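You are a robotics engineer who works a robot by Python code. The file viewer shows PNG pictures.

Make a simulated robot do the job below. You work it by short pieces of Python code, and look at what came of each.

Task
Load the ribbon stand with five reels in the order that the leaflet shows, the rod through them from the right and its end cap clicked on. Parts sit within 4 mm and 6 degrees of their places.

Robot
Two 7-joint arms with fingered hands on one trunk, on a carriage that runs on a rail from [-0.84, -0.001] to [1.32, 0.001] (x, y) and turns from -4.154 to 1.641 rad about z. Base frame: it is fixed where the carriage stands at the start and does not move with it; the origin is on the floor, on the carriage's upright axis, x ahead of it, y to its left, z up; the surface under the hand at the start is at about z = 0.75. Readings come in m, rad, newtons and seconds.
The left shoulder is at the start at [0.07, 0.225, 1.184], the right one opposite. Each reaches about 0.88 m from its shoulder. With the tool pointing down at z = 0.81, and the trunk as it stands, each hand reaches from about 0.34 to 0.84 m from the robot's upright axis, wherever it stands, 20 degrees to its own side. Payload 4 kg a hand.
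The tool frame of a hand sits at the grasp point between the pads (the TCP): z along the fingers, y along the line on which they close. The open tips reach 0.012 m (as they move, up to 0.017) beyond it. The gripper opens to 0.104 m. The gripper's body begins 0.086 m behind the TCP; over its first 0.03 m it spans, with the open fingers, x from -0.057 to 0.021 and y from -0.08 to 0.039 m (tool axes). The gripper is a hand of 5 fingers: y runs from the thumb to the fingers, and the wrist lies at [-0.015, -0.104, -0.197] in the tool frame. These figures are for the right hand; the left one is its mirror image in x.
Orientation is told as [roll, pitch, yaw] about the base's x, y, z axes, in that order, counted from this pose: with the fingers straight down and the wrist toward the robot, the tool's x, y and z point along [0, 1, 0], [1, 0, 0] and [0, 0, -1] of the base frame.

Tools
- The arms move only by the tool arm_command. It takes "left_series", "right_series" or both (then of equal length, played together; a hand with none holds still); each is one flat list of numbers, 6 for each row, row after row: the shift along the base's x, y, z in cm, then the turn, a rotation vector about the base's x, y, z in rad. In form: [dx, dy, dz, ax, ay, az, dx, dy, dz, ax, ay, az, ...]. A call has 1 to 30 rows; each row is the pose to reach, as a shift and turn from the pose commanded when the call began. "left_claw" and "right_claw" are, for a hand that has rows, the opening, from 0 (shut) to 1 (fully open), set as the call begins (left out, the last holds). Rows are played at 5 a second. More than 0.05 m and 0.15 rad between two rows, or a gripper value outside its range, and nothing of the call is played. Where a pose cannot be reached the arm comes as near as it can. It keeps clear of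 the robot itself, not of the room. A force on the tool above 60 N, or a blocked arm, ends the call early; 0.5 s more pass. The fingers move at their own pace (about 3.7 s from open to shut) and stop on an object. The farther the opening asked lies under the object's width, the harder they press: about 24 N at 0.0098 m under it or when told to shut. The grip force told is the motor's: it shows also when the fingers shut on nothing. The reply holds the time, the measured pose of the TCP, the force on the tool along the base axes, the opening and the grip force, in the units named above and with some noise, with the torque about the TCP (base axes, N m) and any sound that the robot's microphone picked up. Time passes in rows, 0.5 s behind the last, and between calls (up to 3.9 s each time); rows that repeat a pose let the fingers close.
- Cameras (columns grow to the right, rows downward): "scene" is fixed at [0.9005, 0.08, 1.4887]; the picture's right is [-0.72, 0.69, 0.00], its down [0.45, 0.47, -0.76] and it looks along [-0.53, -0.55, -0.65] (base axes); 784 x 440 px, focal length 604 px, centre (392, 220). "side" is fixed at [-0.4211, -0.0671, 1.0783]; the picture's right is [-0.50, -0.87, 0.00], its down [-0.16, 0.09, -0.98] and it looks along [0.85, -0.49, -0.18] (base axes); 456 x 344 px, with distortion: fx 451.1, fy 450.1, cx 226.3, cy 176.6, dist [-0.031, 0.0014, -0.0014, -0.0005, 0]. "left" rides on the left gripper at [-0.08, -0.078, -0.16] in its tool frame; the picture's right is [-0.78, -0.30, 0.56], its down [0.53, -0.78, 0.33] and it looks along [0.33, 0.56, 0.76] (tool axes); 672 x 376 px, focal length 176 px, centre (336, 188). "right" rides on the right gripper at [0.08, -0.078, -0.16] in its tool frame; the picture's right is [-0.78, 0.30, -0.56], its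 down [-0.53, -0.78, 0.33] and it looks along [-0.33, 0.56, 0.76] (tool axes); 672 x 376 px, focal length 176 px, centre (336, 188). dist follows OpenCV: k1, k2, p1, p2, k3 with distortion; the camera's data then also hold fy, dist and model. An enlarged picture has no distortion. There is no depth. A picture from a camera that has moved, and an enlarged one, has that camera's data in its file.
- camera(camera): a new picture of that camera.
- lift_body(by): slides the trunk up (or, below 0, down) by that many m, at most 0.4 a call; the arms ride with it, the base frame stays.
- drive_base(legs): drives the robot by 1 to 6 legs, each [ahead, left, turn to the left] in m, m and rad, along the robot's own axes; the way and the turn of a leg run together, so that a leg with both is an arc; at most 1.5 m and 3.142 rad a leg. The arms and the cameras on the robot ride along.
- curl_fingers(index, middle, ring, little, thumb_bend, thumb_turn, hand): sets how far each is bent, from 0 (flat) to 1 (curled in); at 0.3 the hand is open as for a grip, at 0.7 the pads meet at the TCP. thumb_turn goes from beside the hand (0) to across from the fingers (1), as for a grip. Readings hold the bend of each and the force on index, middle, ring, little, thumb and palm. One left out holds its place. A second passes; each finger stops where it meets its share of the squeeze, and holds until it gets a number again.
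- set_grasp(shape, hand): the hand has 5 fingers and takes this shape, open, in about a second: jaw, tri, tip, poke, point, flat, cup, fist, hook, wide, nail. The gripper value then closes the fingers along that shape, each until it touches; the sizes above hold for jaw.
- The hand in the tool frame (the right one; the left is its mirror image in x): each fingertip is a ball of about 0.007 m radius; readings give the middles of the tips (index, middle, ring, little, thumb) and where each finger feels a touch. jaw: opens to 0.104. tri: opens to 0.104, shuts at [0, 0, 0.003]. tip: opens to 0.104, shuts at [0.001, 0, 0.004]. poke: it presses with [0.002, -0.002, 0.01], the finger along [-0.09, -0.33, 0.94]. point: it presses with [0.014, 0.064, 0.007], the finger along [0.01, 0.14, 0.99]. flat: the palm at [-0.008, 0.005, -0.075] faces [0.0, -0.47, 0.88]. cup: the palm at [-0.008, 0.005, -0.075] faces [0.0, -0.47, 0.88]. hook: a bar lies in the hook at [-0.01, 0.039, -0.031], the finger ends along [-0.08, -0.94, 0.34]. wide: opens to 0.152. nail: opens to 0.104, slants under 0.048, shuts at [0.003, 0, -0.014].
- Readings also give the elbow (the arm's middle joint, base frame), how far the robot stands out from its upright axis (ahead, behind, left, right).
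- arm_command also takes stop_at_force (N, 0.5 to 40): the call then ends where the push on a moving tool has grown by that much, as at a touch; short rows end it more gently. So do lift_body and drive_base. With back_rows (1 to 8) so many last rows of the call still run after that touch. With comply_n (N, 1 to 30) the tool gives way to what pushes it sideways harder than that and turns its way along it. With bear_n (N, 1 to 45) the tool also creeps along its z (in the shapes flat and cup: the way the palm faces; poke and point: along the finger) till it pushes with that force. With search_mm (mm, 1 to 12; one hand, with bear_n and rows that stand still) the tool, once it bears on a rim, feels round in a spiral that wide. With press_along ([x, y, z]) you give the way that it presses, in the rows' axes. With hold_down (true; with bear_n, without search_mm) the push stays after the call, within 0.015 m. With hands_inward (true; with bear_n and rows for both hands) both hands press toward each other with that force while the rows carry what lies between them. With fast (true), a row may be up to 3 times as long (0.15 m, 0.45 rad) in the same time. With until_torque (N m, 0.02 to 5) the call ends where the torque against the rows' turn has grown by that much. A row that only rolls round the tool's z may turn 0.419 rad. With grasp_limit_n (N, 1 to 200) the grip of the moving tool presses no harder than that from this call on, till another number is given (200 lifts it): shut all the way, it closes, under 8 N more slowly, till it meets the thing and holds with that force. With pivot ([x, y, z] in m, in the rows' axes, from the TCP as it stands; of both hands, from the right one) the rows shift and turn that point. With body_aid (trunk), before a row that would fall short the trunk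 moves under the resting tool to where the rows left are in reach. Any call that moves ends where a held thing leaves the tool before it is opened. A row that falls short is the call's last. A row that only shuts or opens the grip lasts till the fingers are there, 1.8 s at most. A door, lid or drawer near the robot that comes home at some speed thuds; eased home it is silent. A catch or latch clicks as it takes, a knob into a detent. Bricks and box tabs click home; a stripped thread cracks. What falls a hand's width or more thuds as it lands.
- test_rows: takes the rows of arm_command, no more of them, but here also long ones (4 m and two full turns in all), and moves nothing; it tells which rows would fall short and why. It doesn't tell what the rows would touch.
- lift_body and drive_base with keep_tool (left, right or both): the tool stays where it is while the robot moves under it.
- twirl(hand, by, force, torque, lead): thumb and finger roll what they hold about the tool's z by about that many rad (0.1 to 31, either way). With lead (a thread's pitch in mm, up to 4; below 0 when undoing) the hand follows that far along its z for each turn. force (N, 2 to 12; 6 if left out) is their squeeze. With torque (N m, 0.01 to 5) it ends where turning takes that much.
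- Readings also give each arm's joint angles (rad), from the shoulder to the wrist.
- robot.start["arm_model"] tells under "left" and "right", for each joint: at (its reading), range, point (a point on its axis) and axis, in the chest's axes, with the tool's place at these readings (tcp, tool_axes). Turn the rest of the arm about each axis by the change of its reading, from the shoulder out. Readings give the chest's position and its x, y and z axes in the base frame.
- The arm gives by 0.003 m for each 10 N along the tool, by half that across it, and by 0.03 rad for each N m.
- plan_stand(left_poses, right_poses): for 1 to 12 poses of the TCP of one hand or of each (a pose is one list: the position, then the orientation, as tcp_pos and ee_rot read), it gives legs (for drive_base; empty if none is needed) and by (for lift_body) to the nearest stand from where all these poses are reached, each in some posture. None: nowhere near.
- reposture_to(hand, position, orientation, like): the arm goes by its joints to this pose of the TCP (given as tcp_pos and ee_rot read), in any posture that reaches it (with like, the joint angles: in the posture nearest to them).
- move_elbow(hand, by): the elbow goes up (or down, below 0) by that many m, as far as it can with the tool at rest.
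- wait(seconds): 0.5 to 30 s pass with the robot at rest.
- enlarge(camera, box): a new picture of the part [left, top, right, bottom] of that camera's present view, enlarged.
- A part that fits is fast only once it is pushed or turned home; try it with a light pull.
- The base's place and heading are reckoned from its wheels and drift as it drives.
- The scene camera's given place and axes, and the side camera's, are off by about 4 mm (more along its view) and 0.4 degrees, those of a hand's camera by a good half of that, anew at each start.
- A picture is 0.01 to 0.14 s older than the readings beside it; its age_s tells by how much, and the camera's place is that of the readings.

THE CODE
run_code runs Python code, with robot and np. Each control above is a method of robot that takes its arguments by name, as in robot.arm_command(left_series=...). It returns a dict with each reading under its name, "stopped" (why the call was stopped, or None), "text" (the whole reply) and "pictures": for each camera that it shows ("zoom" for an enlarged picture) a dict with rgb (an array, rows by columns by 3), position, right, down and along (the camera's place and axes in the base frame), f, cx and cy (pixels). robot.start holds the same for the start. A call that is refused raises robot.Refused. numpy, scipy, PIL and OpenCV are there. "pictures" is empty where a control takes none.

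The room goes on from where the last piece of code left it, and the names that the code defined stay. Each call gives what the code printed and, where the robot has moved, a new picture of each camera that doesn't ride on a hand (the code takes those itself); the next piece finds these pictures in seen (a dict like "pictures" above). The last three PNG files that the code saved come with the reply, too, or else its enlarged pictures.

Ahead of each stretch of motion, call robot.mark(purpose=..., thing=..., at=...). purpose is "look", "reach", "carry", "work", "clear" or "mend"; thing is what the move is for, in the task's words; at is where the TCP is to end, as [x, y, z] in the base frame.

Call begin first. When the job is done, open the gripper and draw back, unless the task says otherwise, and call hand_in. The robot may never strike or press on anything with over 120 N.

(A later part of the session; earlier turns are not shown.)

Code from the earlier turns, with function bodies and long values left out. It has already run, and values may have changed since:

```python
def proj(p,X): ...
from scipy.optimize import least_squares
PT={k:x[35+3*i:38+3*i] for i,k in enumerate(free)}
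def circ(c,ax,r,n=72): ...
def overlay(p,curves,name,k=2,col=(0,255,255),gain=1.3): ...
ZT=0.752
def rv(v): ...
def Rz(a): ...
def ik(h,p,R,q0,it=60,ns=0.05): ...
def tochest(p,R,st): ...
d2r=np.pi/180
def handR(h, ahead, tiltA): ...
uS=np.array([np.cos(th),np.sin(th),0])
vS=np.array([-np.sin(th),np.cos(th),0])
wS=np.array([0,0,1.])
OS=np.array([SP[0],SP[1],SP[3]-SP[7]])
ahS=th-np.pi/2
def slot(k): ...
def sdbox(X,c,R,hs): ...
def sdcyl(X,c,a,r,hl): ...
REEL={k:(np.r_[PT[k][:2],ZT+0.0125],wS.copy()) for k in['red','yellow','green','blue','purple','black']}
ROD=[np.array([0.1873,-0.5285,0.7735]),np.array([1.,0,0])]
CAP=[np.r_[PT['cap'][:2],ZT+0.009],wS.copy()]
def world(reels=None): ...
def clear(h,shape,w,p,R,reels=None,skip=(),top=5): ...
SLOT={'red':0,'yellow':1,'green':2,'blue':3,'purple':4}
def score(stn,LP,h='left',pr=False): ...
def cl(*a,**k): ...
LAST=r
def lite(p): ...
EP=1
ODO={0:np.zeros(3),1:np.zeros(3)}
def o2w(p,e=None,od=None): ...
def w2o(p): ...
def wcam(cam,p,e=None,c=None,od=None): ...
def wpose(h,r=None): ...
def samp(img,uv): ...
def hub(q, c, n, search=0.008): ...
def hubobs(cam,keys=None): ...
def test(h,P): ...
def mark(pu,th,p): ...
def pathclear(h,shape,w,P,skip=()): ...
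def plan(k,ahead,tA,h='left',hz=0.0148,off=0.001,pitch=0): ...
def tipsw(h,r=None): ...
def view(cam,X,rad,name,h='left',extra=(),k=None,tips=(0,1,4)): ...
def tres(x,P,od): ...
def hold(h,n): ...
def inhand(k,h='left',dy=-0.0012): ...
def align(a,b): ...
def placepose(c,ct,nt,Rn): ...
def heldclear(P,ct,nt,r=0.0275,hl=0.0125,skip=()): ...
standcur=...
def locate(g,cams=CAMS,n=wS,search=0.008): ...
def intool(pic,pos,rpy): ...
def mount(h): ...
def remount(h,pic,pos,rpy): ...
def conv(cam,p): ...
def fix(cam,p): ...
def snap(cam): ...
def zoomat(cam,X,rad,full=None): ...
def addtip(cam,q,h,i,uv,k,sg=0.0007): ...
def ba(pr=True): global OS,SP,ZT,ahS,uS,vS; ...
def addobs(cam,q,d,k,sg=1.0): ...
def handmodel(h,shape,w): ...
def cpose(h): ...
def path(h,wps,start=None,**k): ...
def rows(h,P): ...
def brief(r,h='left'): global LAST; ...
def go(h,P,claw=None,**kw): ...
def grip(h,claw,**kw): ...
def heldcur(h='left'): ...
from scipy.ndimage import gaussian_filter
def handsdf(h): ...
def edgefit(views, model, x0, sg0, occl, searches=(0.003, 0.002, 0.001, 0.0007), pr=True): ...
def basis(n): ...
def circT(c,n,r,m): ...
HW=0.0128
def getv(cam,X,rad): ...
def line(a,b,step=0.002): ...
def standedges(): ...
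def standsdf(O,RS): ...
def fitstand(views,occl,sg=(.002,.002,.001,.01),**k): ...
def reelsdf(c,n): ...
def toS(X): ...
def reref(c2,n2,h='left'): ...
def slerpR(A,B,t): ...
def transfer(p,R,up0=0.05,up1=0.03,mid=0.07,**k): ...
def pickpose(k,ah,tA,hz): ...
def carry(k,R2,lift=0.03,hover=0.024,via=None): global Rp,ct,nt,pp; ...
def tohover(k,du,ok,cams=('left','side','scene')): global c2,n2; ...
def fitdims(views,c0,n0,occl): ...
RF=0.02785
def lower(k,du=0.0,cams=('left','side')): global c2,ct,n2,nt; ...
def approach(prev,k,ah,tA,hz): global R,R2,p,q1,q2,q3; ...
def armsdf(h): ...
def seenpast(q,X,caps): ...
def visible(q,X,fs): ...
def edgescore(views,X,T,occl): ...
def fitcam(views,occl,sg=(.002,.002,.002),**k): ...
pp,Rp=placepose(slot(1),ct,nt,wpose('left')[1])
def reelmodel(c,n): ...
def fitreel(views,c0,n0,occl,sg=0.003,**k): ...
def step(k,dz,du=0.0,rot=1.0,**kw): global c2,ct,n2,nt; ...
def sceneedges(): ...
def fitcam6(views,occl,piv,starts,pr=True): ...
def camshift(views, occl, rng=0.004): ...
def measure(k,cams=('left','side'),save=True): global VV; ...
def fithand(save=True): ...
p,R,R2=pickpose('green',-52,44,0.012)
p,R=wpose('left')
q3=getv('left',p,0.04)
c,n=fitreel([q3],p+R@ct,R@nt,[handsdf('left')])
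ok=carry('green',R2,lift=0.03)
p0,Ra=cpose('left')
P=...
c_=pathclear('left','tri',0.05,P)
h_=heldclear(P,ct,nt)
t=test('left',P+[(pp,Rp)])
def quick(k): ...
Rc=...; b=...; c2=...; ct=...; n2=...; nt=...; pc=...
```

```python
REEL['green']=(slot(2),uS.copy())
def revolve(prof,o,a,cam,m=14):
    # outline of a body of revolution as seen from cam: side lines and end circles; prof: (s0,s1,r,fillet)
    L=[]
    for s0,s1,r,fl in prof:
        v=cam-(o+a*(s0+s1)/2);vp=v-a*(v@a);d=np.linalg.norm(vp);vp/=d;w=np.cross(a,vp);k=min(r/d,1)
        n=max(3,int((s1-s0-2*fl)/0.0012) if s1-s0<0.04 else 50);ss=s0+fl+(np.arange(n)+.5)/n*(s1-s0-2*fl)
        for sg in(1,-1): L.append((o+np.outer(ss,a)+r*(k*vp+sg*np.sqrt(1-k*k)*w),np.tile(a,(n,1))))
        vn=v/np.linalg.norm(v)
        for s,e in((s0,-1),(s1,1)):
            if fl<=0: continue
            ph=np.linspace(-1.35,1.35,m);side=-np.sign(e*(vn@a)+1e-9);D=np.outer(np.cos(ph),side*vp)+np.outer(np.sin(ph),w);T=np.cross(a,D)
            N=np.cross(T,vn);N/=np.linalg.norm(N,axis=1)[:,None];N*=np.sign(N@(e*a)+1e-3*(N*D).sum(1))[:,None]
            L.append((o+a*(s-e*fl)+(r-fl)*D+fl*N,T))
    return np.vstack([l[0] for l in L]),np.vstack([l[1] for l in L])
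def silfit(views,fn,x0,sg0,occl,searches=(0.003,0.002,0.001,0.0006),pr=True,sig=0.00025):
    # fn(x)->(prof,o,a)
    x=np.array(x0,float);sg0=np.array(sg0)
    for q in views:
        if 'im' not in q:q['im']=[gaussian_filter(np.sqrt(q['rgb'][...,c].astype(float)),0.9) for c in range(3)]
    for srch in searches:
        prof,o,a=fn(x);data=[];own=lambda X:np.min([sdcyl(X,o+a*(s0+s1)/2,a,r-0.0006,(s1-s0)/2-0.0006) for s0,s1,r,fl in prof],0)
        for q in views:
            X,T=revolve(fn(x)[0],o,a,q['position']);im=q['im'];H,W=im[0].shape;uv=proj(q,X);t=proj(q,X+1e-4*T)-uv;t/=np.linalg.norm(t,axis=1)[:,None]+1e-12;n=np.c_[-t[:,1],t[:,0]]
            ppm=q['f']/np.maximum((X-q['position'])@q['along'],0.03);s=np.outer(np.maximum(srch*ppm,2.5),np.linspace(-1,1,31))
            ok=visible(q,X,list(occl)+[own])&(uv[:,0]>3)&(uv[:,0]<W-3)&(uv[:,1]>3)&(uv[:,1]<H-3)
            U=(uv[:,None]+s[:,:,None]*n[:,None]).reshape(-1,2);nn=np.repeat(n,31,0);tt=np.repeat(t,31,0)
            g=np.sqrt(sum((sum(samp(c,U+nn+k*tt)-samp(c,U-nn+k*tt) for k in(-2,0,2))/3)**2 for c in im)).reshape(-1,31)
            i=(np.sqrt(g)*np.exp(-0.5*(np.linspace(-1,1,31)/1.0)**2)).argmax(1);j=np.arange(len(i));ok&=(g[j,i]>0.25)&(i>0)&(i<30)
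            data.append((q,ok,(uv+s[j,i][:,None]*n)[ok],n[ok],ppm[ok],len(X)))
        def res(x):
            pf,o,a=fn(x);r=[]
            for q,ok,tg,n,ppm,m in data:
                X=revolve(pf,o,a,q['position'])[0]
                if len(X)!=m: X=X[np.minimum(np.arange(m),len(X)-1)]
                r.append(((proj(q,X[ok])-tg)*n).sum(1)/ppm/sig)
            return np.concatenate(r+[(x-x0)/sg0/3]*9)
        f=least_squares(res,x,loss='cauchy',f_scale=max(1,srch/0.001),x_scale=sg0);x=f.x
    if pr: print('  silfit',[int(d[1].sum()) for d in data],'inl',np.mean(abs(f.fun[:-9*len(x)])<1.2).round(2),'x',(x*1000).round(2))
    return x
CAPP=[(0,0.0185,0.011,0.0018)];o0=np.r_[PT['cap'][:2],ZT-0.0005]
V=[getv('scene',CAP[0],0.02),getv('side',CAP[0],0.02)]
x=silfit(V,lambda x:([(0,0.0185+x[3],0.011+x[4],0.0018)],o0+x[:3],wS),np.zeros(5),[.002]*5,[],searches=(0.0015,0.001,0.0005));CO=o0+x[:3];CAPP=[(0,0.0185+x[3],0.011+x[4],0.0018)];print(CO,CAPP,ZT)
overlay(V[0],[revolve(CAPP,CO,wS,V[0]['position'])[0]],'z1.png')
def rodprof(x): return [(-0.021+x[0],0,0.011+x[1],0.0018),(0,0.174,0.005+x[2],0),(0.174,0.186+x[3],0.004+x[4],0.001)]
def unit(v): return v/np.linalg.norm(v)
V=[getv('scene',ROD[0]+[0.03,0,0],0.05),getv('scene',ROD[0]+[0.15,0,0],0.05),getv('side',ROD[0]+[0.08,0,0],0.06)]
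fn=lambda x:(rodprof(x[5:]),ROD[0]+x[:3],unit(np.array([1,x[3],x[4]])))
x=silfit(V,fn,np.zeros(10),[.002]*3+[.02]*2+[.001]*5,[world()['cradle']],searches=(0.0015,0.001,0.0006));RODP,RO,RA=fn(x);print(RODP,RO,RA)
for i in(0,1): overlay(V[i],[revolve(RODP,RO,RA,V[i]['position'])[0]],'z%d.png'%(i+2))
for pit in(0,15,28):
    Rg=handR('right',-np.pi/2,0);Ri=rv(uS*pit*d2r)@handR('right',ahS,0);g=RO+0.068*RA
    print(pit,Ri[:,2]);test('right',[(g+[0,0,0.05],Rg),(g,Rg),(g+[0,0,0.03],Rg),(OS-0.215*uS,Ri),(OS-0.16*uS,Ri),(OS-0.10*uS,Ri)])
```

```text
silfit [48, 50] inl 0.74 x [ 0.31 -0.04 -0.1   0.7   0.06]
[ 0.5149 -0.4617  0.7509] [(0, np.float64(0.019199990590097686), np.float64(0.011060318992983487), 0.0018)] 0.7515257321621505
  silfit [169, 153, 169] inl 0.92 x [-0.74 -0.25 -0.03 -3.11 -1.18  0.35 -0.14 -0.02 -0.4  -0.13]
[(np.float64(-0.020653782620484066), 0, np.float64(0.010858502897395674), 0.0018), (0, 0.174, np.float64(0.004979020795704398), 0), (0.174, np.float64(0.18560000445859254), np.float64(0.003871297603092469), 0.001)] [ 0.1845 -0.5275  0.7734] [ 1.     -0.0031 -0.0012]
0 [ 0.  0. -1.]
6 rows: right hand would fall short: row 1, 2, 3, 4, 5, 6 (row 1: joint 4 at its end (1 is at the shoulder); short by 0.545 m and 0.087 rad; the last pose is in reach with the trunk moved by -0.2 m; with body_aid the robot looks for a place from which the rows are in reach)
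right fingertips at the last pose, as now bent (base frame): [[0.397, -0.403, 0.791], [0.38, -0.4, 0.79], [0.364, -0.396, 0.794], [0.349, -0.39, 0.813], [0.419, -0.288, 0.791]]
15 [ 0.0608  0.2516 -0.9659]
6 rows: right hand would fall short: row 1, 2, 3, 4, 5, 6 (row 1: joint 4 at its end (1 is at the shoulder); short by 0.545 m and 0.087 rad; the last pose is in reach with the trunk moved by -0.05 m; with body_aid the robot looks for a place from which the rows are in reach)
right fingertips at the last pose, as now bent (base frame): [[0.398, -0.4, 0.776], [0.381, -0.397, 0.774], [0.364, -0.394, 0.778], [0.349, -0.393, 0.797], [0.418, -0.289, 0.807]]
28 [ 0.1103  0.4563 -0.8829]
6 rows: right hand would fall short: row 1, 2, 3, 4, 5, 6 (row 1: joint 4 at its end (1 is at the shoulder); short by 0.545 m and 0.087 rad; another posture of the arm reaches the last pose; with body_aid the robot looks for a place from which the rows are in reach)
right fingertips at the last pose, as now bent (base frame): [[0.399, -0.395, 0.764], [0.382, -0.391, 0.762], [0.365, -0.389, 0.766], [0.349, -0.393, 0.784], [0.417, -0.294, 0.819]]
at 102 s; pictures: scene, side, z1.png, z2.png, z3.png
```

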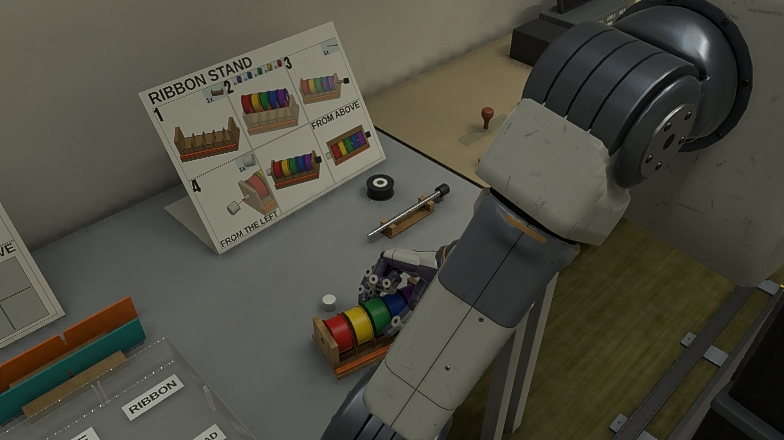

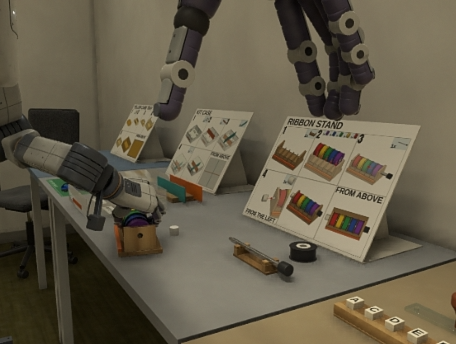

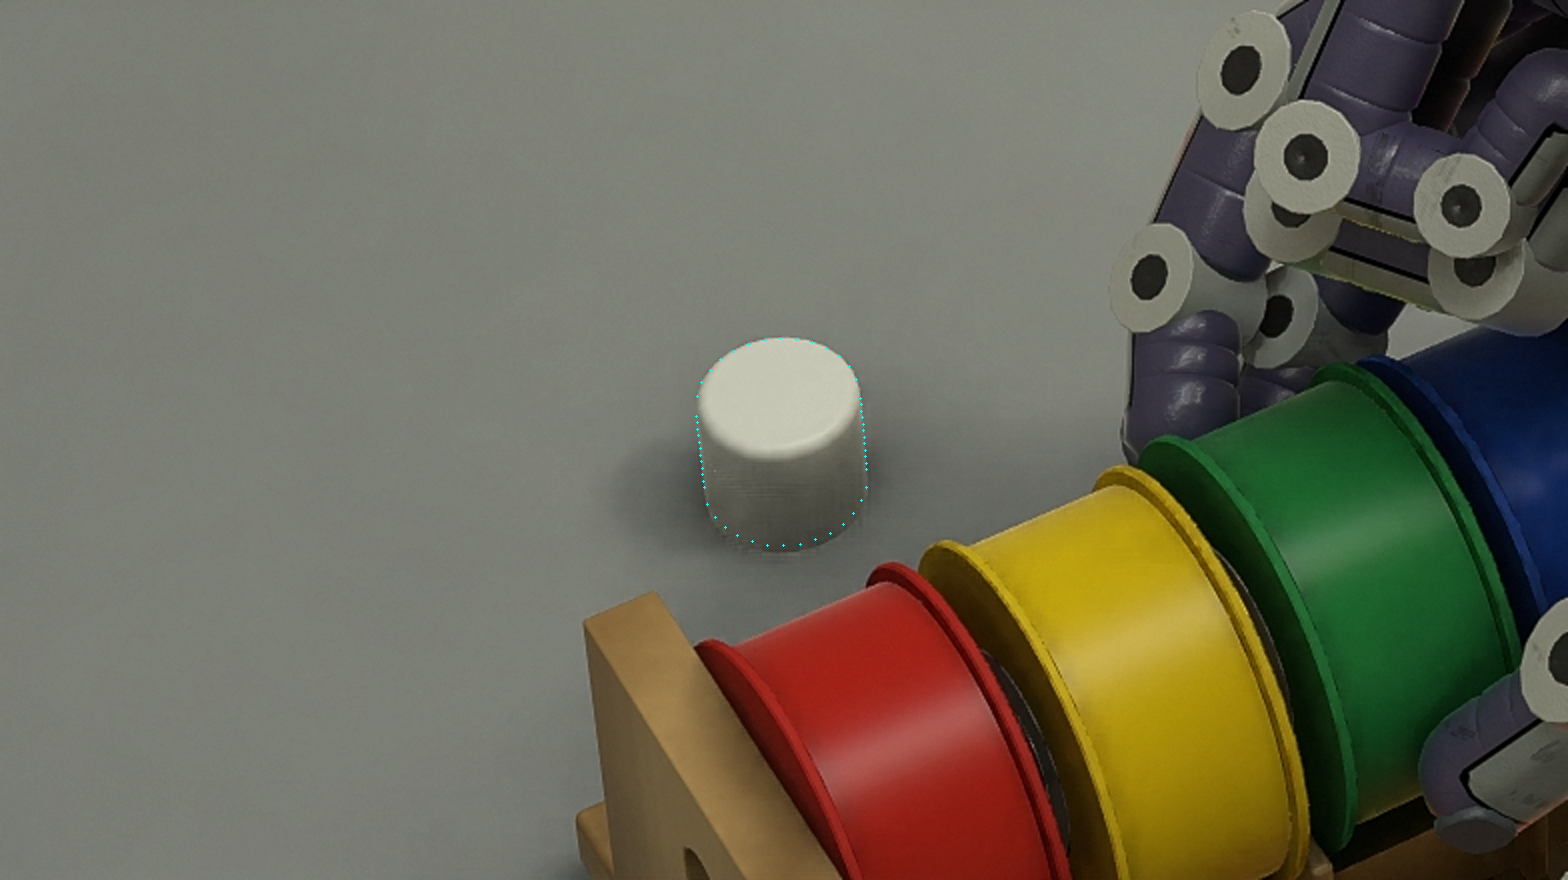

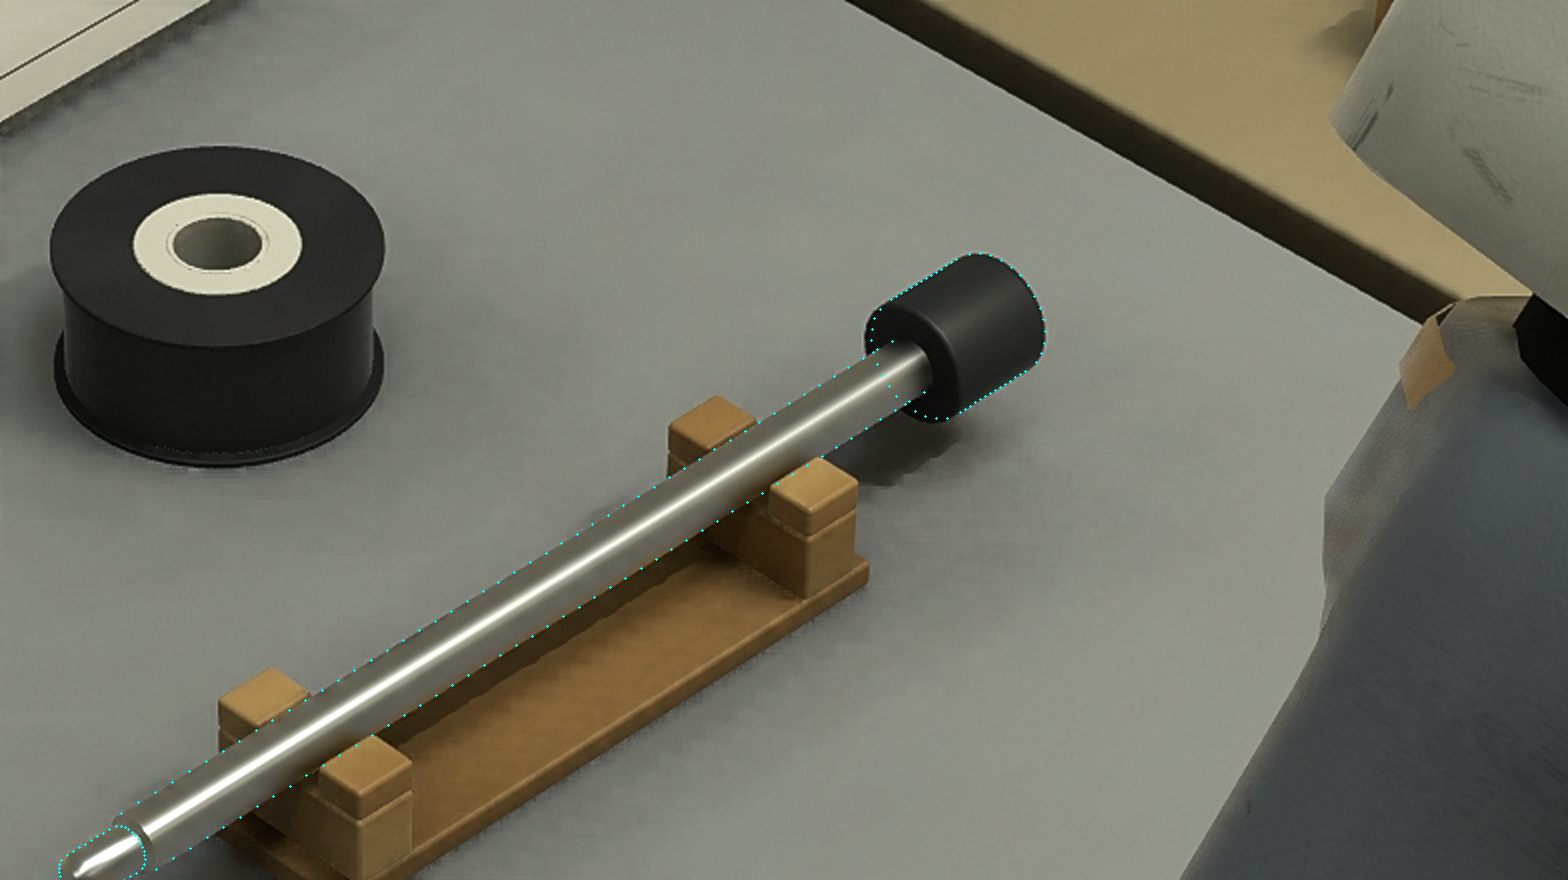

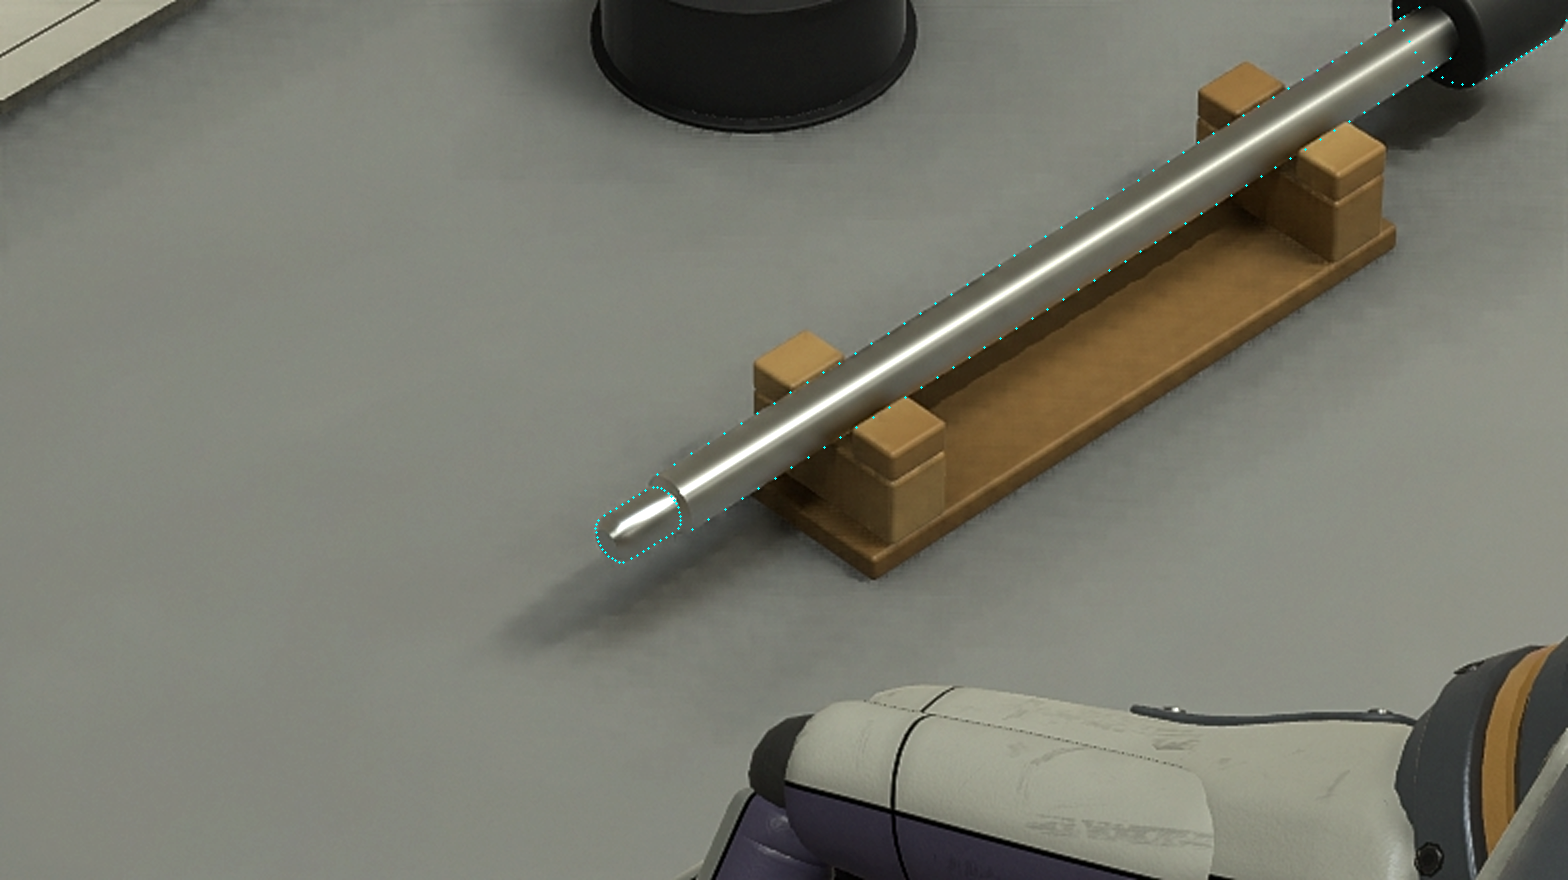

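```python
import inspect
am=robot.start['arm_model']
import json
print(json.dumps(am,default=lambda o:o.tolist())[:3500])
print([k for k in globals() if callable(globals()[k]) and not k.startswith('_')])
from PIL import Image
q=snap('scene');Image.fromarray(q['rgb']).resize((1568,880)).save('z1.png')
q=snap('side');Image.fromarray(q['rgb']).resize((1368,1032)).save('z2.png')
```

```text
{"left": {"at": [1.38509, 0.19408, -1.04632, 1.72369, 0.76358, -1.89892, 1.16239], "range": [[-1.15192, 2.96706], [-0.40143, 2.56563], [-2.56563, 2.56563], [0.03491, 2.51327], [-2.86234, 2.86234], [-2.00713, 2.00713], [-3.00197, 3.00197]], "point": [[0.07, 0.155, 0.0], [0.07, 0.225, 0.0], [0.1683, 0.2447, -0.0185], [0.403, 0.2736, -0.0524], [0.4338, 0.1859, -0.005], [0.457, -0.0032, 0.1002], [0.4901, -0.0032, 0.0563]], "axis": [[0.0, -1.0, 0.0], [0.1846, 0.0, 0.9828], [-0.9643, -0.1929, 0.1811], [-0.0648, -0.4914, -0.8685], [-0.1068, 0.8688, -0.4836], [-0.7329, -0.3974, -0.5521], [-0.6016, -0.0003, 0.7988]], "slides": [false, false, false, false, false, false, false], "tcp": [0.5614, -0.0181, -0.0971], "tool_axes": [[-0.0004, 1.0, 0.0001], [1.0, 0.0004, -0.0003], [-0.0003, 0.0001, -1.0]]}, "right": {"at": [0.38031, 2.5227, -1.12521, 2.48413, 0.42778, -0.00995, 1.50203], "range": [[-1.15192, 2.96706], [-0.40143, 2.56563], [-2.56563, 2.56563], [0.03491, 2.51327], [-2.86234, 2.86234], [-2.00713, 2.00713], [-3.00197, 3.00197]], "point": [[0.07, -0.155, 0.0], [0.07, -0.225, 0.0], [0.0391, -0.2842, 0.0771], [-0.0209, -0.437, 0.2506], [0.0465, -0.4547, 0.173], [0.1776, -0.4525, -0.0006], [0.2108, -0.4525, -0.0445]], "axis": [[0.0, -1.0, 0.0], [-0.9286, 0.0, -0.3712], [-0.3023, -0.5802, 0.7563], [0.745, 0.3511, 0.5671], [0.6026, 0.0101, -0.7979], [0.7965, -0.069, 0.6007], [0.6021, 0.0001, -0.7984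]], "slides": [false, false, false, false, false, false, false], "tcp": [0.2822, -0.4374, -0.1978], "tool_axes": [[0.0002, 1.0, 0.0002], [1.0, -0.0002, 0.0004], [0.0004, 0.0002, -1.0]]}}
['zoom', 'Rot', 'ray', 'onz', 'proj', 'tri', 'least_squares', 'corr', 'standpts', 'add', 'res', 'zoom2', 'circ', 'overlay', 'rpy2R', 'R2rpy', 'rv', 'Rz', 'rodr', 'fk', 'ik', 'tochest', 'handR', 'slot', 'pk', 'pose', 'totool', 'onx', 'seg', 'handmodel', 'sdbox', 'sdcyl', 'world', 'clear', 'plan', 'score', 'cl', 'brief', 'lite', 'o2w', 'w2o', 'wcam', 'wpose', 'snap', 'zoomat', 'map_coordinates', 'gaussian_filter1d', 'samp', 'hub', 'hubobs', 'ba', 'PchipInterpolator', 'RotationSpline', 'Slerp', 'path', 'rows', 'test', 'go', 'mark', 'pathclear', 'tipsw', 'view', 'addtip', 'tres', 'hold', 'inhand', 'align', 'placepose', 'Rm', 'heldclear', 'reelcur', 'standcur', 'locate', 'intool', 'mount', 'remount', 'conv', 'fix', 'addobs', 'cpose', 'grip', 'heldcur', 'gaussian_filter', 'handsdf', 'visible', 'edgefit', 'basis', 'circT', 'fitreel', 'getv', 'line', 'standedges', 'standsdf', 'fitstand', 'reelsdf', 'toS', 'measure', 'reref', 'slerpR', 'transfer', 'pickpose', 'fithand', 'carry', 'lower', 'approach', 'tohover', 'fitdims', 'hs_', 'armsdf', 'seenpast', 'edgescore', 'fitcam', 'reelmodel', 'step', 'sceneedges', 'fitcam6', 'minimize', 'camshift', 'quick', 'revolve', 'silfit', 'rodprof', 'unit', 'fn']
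at 102 s; pictures: z1.png, z2.png
```

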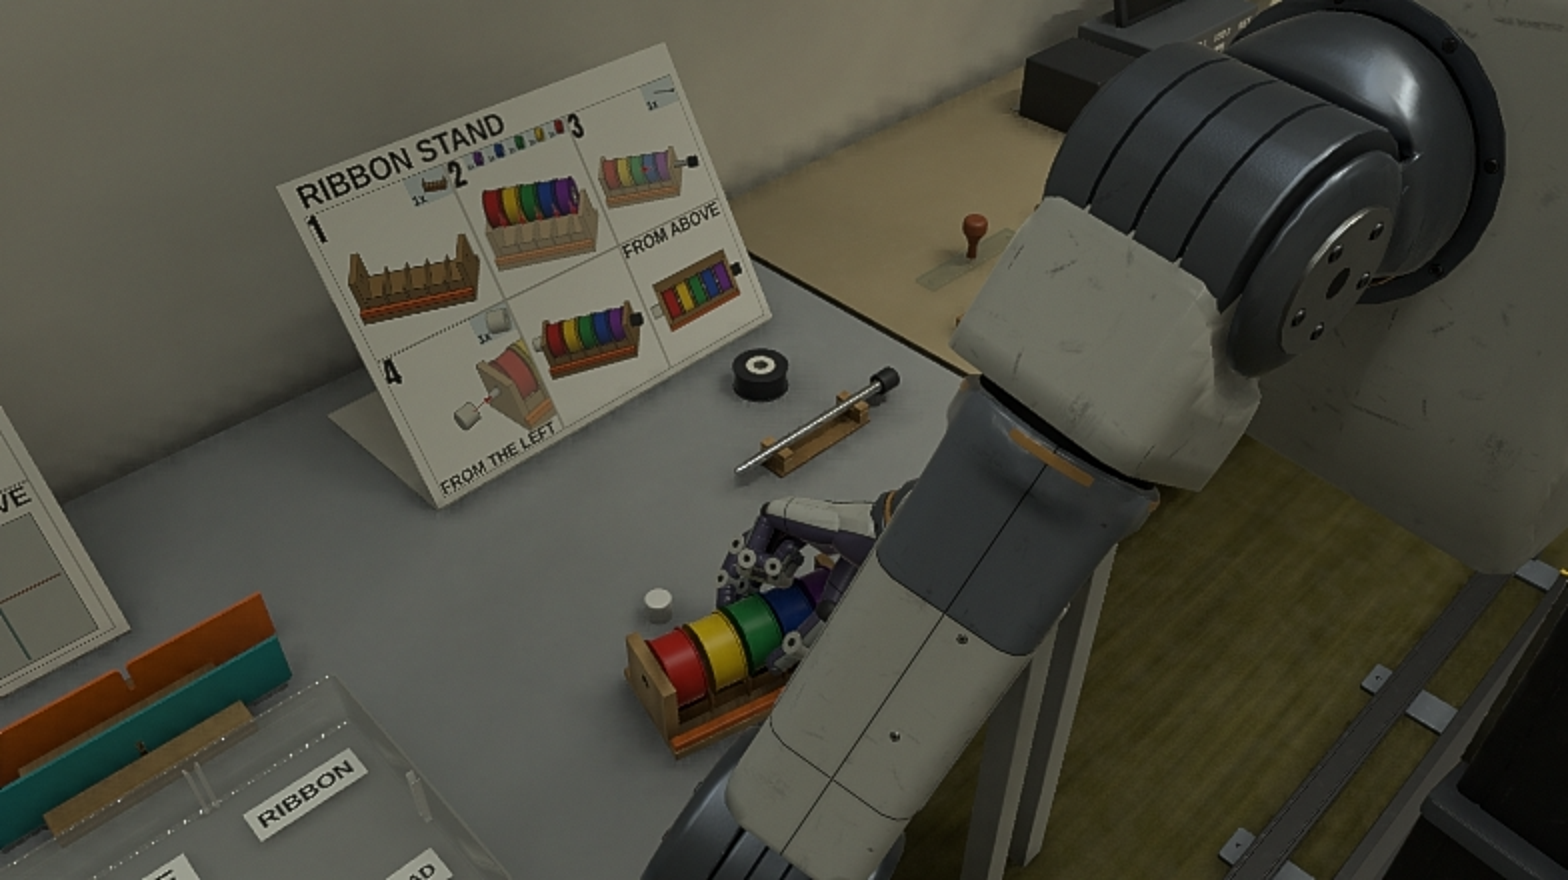

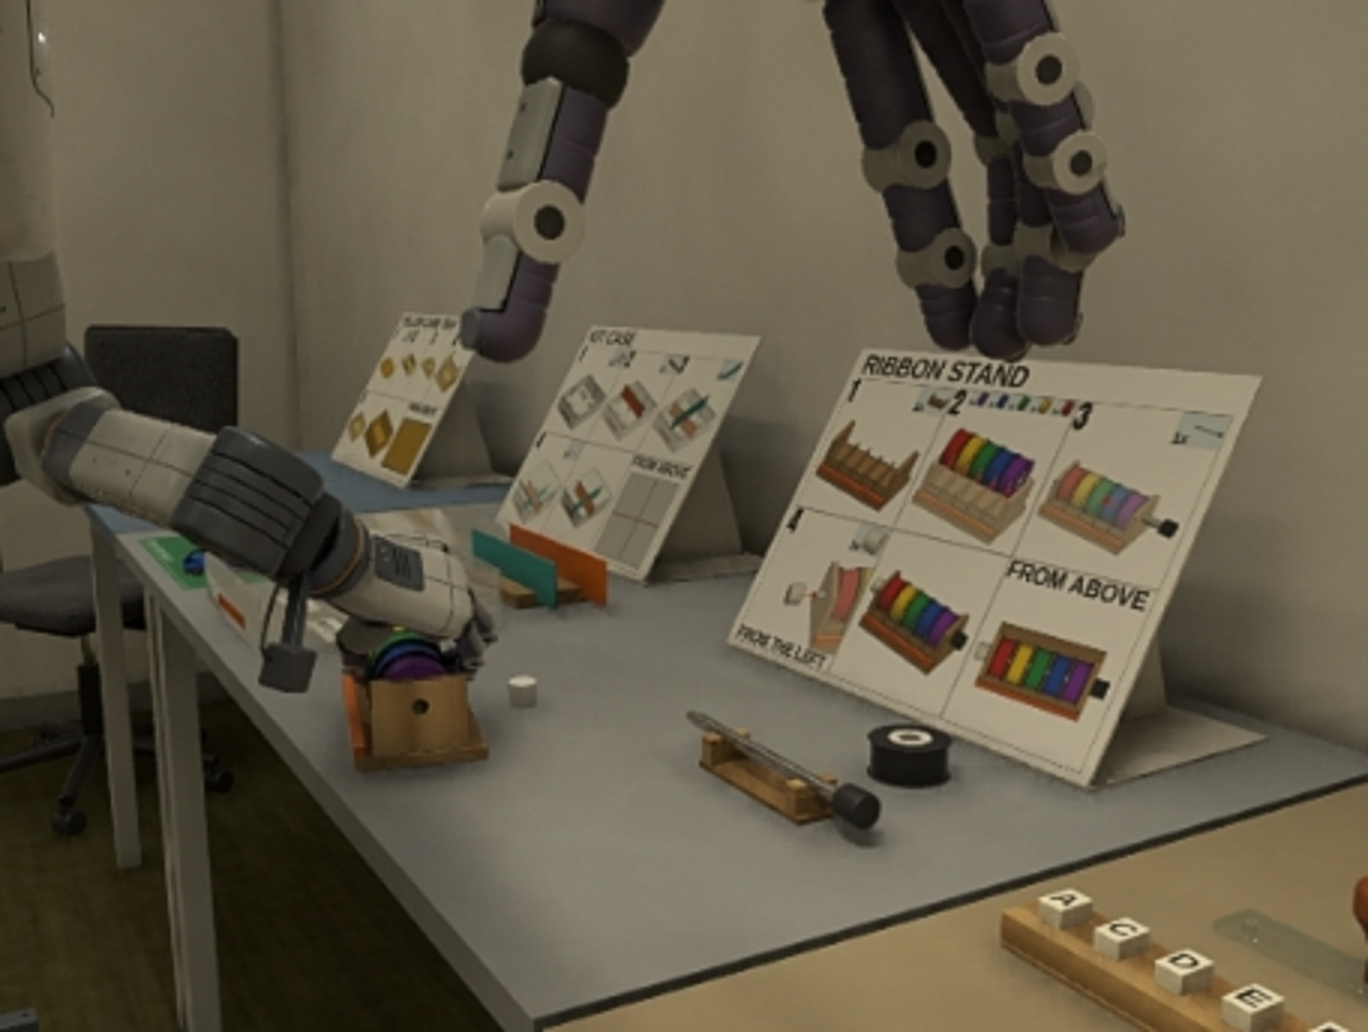

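```python
r=robot.enlarge(camera='scene',box=[190,140,340,230]);Image.fromarray(r['pictures']['zoom']['rgb']).resize((1568,940)).save('z1.png')
q=getv('scene',CO+[0,0,0.01],0.03);Image.fromarray(q['rgb']).save('z2.png')
q=getv('side',CO+[0,0,0.01],0.03);Image.fromarray(q['rgb']).resize((912,688)).save('z3.png')
```

```text
at 102 s; pictures: z1.png, z2.png, z3.png
```

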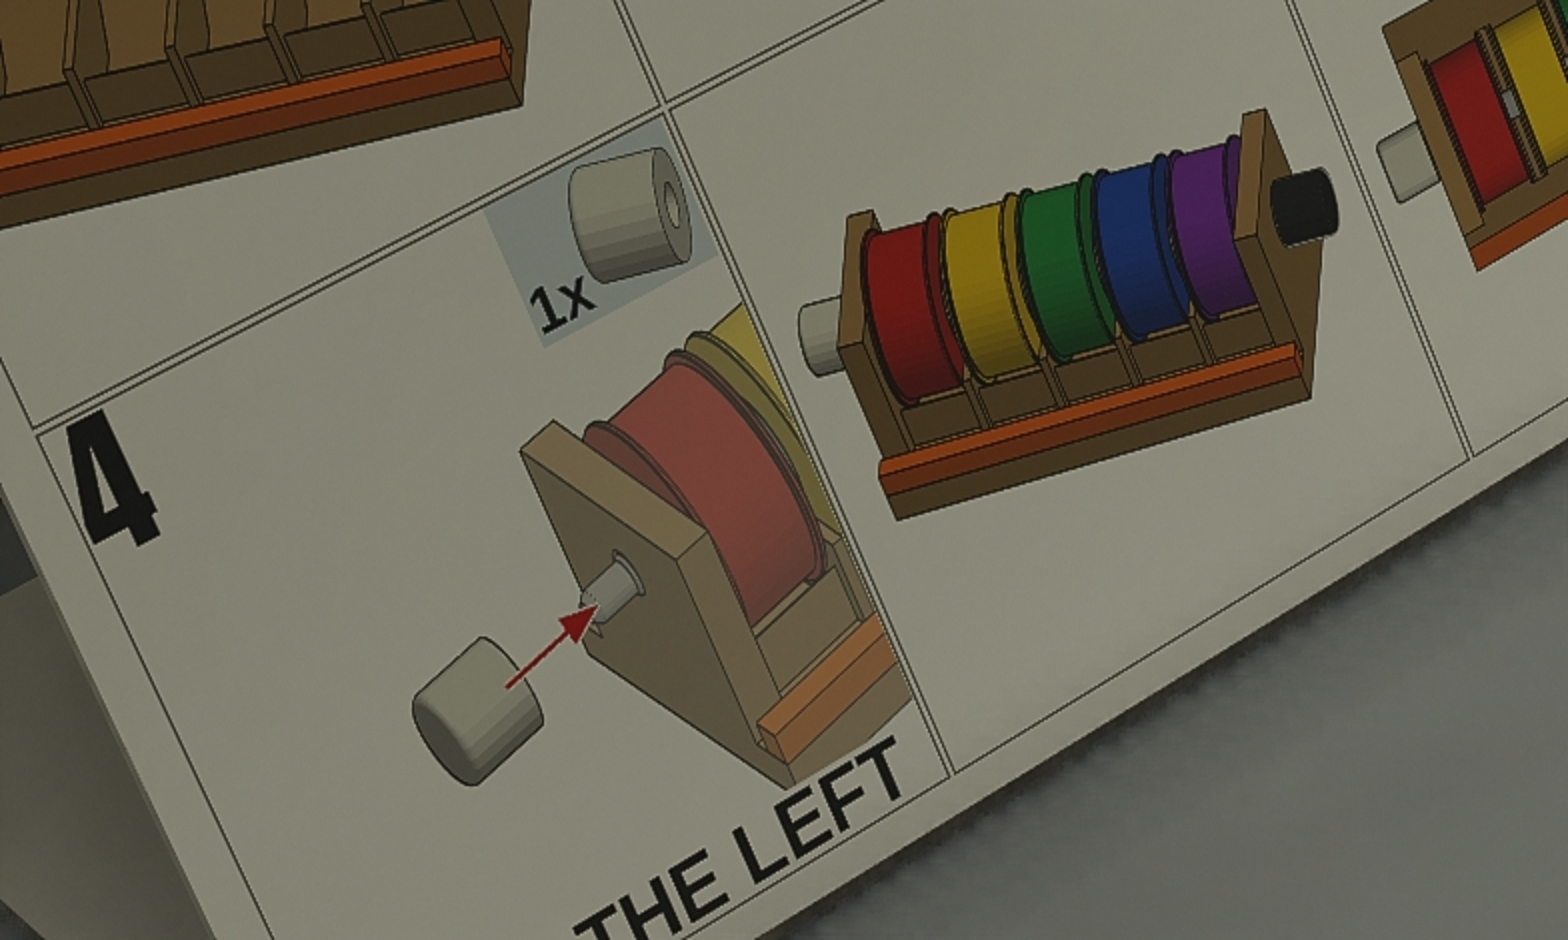

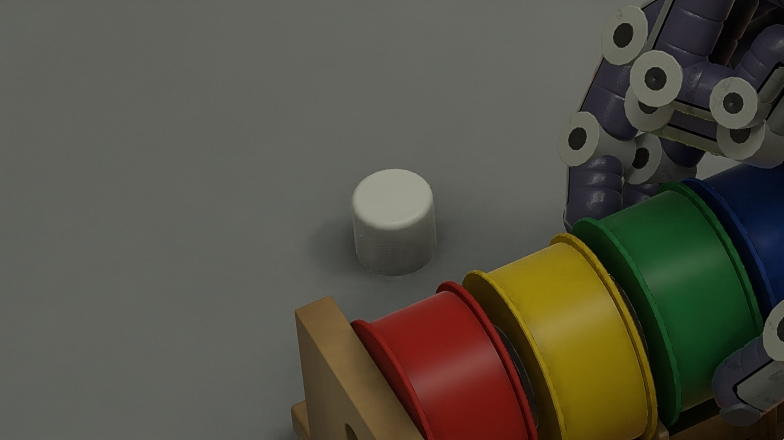

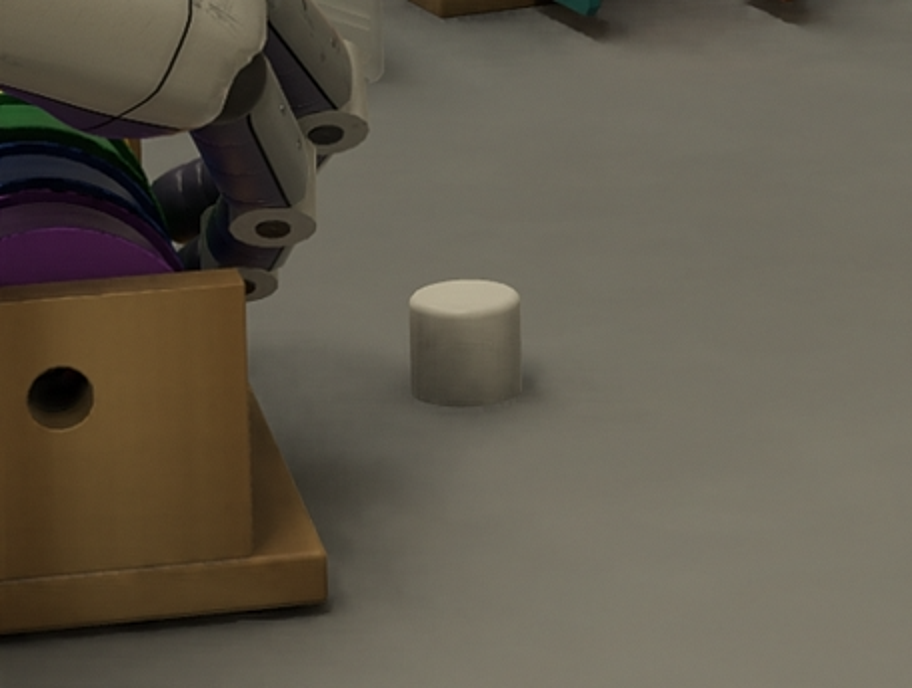

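```python
def st_now(): return (LAST['robot x, y, heading'][0],LAST['robot x, y, heading'][2],LAST['chest position'][2])
def ikw(h,p,R,q0=None,st=None,**k):
    a,b=tochest(w2o(p),Rz(-ODO[EP][2])@R,st or st_now());return ik(h,a,b,LAST[h+'_joint angles'] if q0 is None else q0,**k)
print(REEL, ROD, CAP, ODO[EP])
ROD[0]=RO.copy();ROD[1]=RA.copy();CAP[0]=CO+[0,0,0.0096]
PIN=np.array([0,-0.001,0.004])
for tb in(35,45):
  for da in(-10,0,10,20,30):
    R=handR('left',ahS+da*d2r,-tb*d2r);p=CO+[0,0,0.0105]-R@PIN
    q,e=ikw('left',p,R,ns=0.01)
    print(tb,da,q.round(2),round(e,4),cl('left','tip',0.04,p,R,None,('cap',),4))
for ta in(45,55):
  for pit in(-15,0,15,30):
    R=rv(uS*pit*d2r)@handR('left',ahS,ta*d2r);p=OS+0.097*uS-R@PIN
    q,e=ikw('left',p,R,ns=0.01)
    print('A',ta,pit,q.round(2),round(e,4),cl('left','tip',0.022,p,R,None,('cap',),4), cl('left','tip',0.022,p+0.04*uS,R,None,('cap','wallL','base','red','div','yellow'),2))
```

```text
{'black': (array([ 0.2479, -0.6273,  0.764 ]), array([0., 0., 1.])), 'purple': (array([ 0.4419, -0.352 ,  0.7944]), array([ 0.972 , -0.2351,  0.    ])), 'blue': (array([ 0.472 , -0.3591,  0.7947]), array([ 0.972, -0.235,  0.   ])), 'red': (array([ 0.5624, -0.381 ,  0.7946]), array([ 0.972, -0.235,  0.   ])), 'yellow': (array([ 0.5323, -0.3737,  0.7946]), array([ 0.972, -0.235,  0.   ])), 'green': (array([ 0.5021, -0.3664,  0.7946]), array([ 0.972, -0.235,  0.   ]))} [array([ 0.1852, -0.5273,  0.7735]), array([1., 0., 0.])] [array([ 0.5146, -0.4617,  0.7605]), array([0., 0., 1.])] [-0.0009  0.002   0.0013]
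35 -10 [ 0.16  0.76 -0.98  1.92 -0.33 -1.24  0.69] 0.0 [(2.7, 'table', 'idxtip'), (4.3, 'base', 'thumb'), (15.3, 'green', 'thumb'), (16.6, 'div', 'thumb')]
35 0 [ 0.16  0.66 -0.93  1.89 -0.35 -1.38  0.72] 0.0 [(2.7, 'table', 'idxtip'), (5.6, 'base', 'thumb'), (19.0, 'div', 'thumb'), (20.4, 'green', 'thumb')]
35 10 [ 0.16  0.57 -0.87  1.83 -0.38 -1.51  0.76] 0.0 [(2.7, 'table', 'idxtip'), (7.7, 'base', 'thumb'), (21.3, 'div', 'thumb'), (24.1, 'yellow', 'thumb')]
35 20 [ 0.17  0.48 -0.82  1.77 -0.41 -1.63  0.81] 0.0 [(2.7, 'table', 'idxtip'), (10.7, 'base', 'thumb'), (25.0, 'div', 'thumb'), (27.6, 'green', 'thumb')]
35 30 [ 0.18  0.39 -0.76  1.7  -0.44 -1.73  0.86] 0.0 [(2.7, 'table', 'idxtip'), (13.7, 'base', 'thtip'), (30.0, 'div', 'thumb'), (31.9, 'green', 'thumb')]
45 -10 [ 0.16  0.68 -1.03  1.87 -0.51 -1.35  0.64] 0.0 [(2.3, 'base', 'thumb'), (2.6, 'table', 'idxtip'), (9.1, 'blue', 'wrist'), (9.8, 'purple', 'wrist')]
45 0 [ 0.16  0.58 -0.97  1.81 -0.52 -1.48  0.66] 0.0 [(2.6, 'table', 'idxtip'), (4.0, 'base', 'thumb'), (14.3, 'purple', 'wrist'), (14.9, 'blue', 'wrist')]
45 10 [ 0.17  0.48 -0.91  1.74 -0.53 -1.6   0.69] 0.0 [(2.6, 'table', 'idxtip'), (6.7, 'base', 'thumb'), (21.1, 'wallR', 'wrist'), (21.7, 'div', 'thumb')]
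45 20 [ 0.19  0.39 -0.85  1.67 -0.55 -1.71  0.72] 0.0 [(2.6, 'table', 'idxtip'), (10.5, 'base', 'thumb'), (26.2, 'div', 'thumb'), (27.4, 'wallR', 'wrist')]
45 30 [ 0.22  0.31 -0.79  1.58 -0.56 -1.8   0.77] 0.0 [(2.6, 'table', 'idxtip'), (13.8, 'base', 'thtip'), (31.0, 'div', 'thtip'), (33.8, 'green', 'thumb')]
A 45 -15 [-0.52  0.94 -0.07  1.55 -0.58  0.7   1.96] 0.0 [(3.7, 'wallL', 'idxtip'), (15.2, 'red', 'idxtip'), (17.6, 'base', 'thtip'), (25.0, 'box', 'wrist')] [(15.0, 'box', 'palm'), (31.3, 'table', 'thtip')]
A 45 0 [ 0.11  1.36 -1.06  1.61  0.06  0.49  1.78] 0.0 [(3.7, 'wallL', 'idxtip'), (15.2, 'red', 'idxtip'), (21.9, 'base', 'thtip'), (36.0, 'table', 'thtip')] [(18.6, 'box', 'palm'), (36.0, 'table', 'thtip')]
A 45 15 [-0.13  1.26 -0.59  1.61  2.27 -0.59 -0.38] 0.0 [(3.7, 'wallL', 'idxtip'), (15.2, 'red', 'idxtip'), (18.0, 'base', 'idxtip'), (32.1, 'table', 'lit')] [(18.4, 'box', 'palm'), (32.1, 'table', 'lit')]
A 45 30 [-0.05  1.15 -0.47  1.56  1.86 -0.91  0.08] 0.0 [(3.7, 'wallL', 'idxtip'), (13.8, 'base', 'idxtip'), (15.2, 'red', 'idxtip'), (26.7, 'table', 'ring')] [(16.3, 'box', 'palm'), (26.7, 'table', 'ring')]
A 55 -15 [-0.38  0.95 -0.2   1.38 -0.43  0.9   1.92] 0.0 [(2.2, 'box', 'wrist'), (3.8, 'wallL', 'idxtip'), (15.4, 'red', 'idxtip'), (17.5, 'base', 'thtip')] [(-3.8, 'box', 'palm'), (29.3, 'table', 'lit')]
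A 55 0 [ 0.09  1.28 -1.02  1.45  0.05  0.71  1.86] 0.0 [(3.8, 'wallL', 'idxtip'), (15.4, 'red', 'idxtip'), (18.6, 'box', 'wrist'), (21.8, 'base', 'thtip')] [(1.2, 'box', 'palm'), (26.1, 'table', 'lit')]
A 55 15 [-0.16  1.18 -0.52  1.48  2.45 -0.74 -0.51] 0.0 [(3.8, 'wallL', 'idxtip'), (15.4, 'red', 'idxtip'), (18.1, 'base', 'idxtip'), (21.5, 'table', 'lit')] [(1.3, 'box', 'palm'), (21.5, 'table', 'lit')]
A 55 30 [-0.09  1.1  -0.44  1.46  2.06 -0.94 -0.03] 0.0 [(3.8, 'wallL', 'idxtip'), (13.9, 'base', 'idxtip'), (15.4, 'red', 'idxtip'), (17.6, 'table', 'lit')] [(0.6, 'box', 'palm'), (17.6, 'table', 'lit')]
at 102 s; pictures: none, as the robot has not moved
```

```python
Rc=handR('left',ahS+20*d2r,-45*d2r);pc=CO+[0,0,0.0105]-Rc@PIN
p0,Ra=cpose('left')
hov=np.r_[pc[:2],OS[2]+0.052]
P=path('left',[(p0+[0,0,0.04],Ra),(np.r_[(p0+(hov-p0)*0.3)[:2],OS[2]+0.057],slerpR(Ra,Rc,0.3)),(hov,Rc)],vs=0.03)
print(pathclear('left','tri',0.0707,P), cl('left','tip',0.104,hov,Rc,None,(),3));t=test('left',P)
if 'every row' in t['text']:
    mark('clear','green reel',p0);grip('left',0.68)
    mark('reach','end cap',pc);go('left',P)
    r=robot.set_grasp(shape='tip',hand='left');brief(r,'left')
    q=snap('left');Image.fromarray(q['rgb']).resize((1344,752)).save('z1.png')
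```

```text
[(8.8, 'green', 'thtip', 0), (11.5, 'blue', 'thumb', 0), (17.8, 'purple', 'idx', 0), (18.0, 'div', 'idxtip', 0), (22.2, 'yellow', 'thtip', 3)] [(25.3, 'green', 'thtip'), (25.6, 'yellow', 'thtip'), (38.6, 'blue', 'thtip')]
6 rows: every row is in reach
left fingertips at the last pose, as now bent (base frame): [[0.513, -0.495, 0.839], [0.525, -0.494, 0.852], [0.484, -0.463, 0.912], [0.489, -0.462, 0.924], [0.511, -0.431, 0.846]]
t 103.6 stopped None heard None {'tcp_pos': [0.4974, -0.3674, 0.7979], 'ee_rot': [0.801, 0.008, -1.806], 'force': [-0.1, 0.7, -0.3], 'mean force': [0.22, 0.06, -0.19], 'moment': [-0.02, 0.02, 0.01], 'width': 0.0721, 'grip_force': 0.1, 'bend': [0.42, 0.43, 0.97, 0.98, 0.42, 0.99], 'finger forces': [0.0, 0.1, 0.1, 0.0, 0.0, 0.1], 'fingertips': [[-0.0088, 0.0424, 0.004], [0.0095, 0.0428, 0.0035], [0.025, -0.0072, -0.0579], [0.0361, -0.0082, -0.0639], [-0.0005, -0.0426, 0.0037]], 'joint angles': [0.063, 0.627, -1.119, 2.066, -0.639, -1.733, 0.698], 'elbow': [0.6975, -0.1406, 0.9838]}
  err mm [0.5 1.8 0.2] deg [ 0.45 -0.1   0.62]
t 105.3 stopped None heard None {'tcp_pos': [0.5146, -0.4648, 0.8496], 'ee_rot': [0.787, 0.012, -1.45], 'force': [0.2, 0.0, -0.2], 'moment': [0.0, 0.01, 0.01], 'width': 0.0721, 'grip_force': 0.1, 'bend': [0.42, 0.43, 0.95, 0.96, 0.42, 0.99], 'finger forces': [0.0, 0.1, 0.1, 0.0, 0.0, 0.1], 'fingertips': [[-0.0088, 0.0424, 0.004], [0.0095, 0.0428, 0.0035], [0.0254, -0.0069, -0.0566], [0.0357, -0.008, -0.0623], [-0.0005, -0.0426, 0.0037]], 'joint angles': [0.147, 0.332, -0.679, 1.902, -0.635, -1.833, 0.436], 'elbow': [0.6078, -0.1656, 0.9463]}
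  err mm [2.2 0.6 3. ] deg [ 0.69 -0.01  0.59]
t 106.2 stopped None heard None {'tcp_pos': [0.5145, -0.4645, 0.8496], 'ee_rot': [0.789, 0.008, -1.455], 'force': [-0.1, -0.2, 0.4], 'moment': [-0.03, 0.01, 0.02], 'width': 0.0896, 'grip_force': 0.1, 'bend': [0.32, 0.92, 0.95, 0.96, 0.35, 0.98], 'finger forces': [0.0, 0.1, 0.0, 0.0, 0.1, 0.0], 'fingertips': [[-0.0007, 0.0576, 0.0016], [0.0094, -0.0034, -0.046], [0.0254, -0.0069, -0.0566], [0.0357, -0.008, -0.0623], [0.0, -0.0585, 0.0012]], 'joint angles': [0.145, 0.333, -0.681, 1.904, -0.637, -1.831, 0.44], 'elbow': [0.6075, -0.1648, 0.9477]}
at 106 s; pictures: scene, side, z1.png
```

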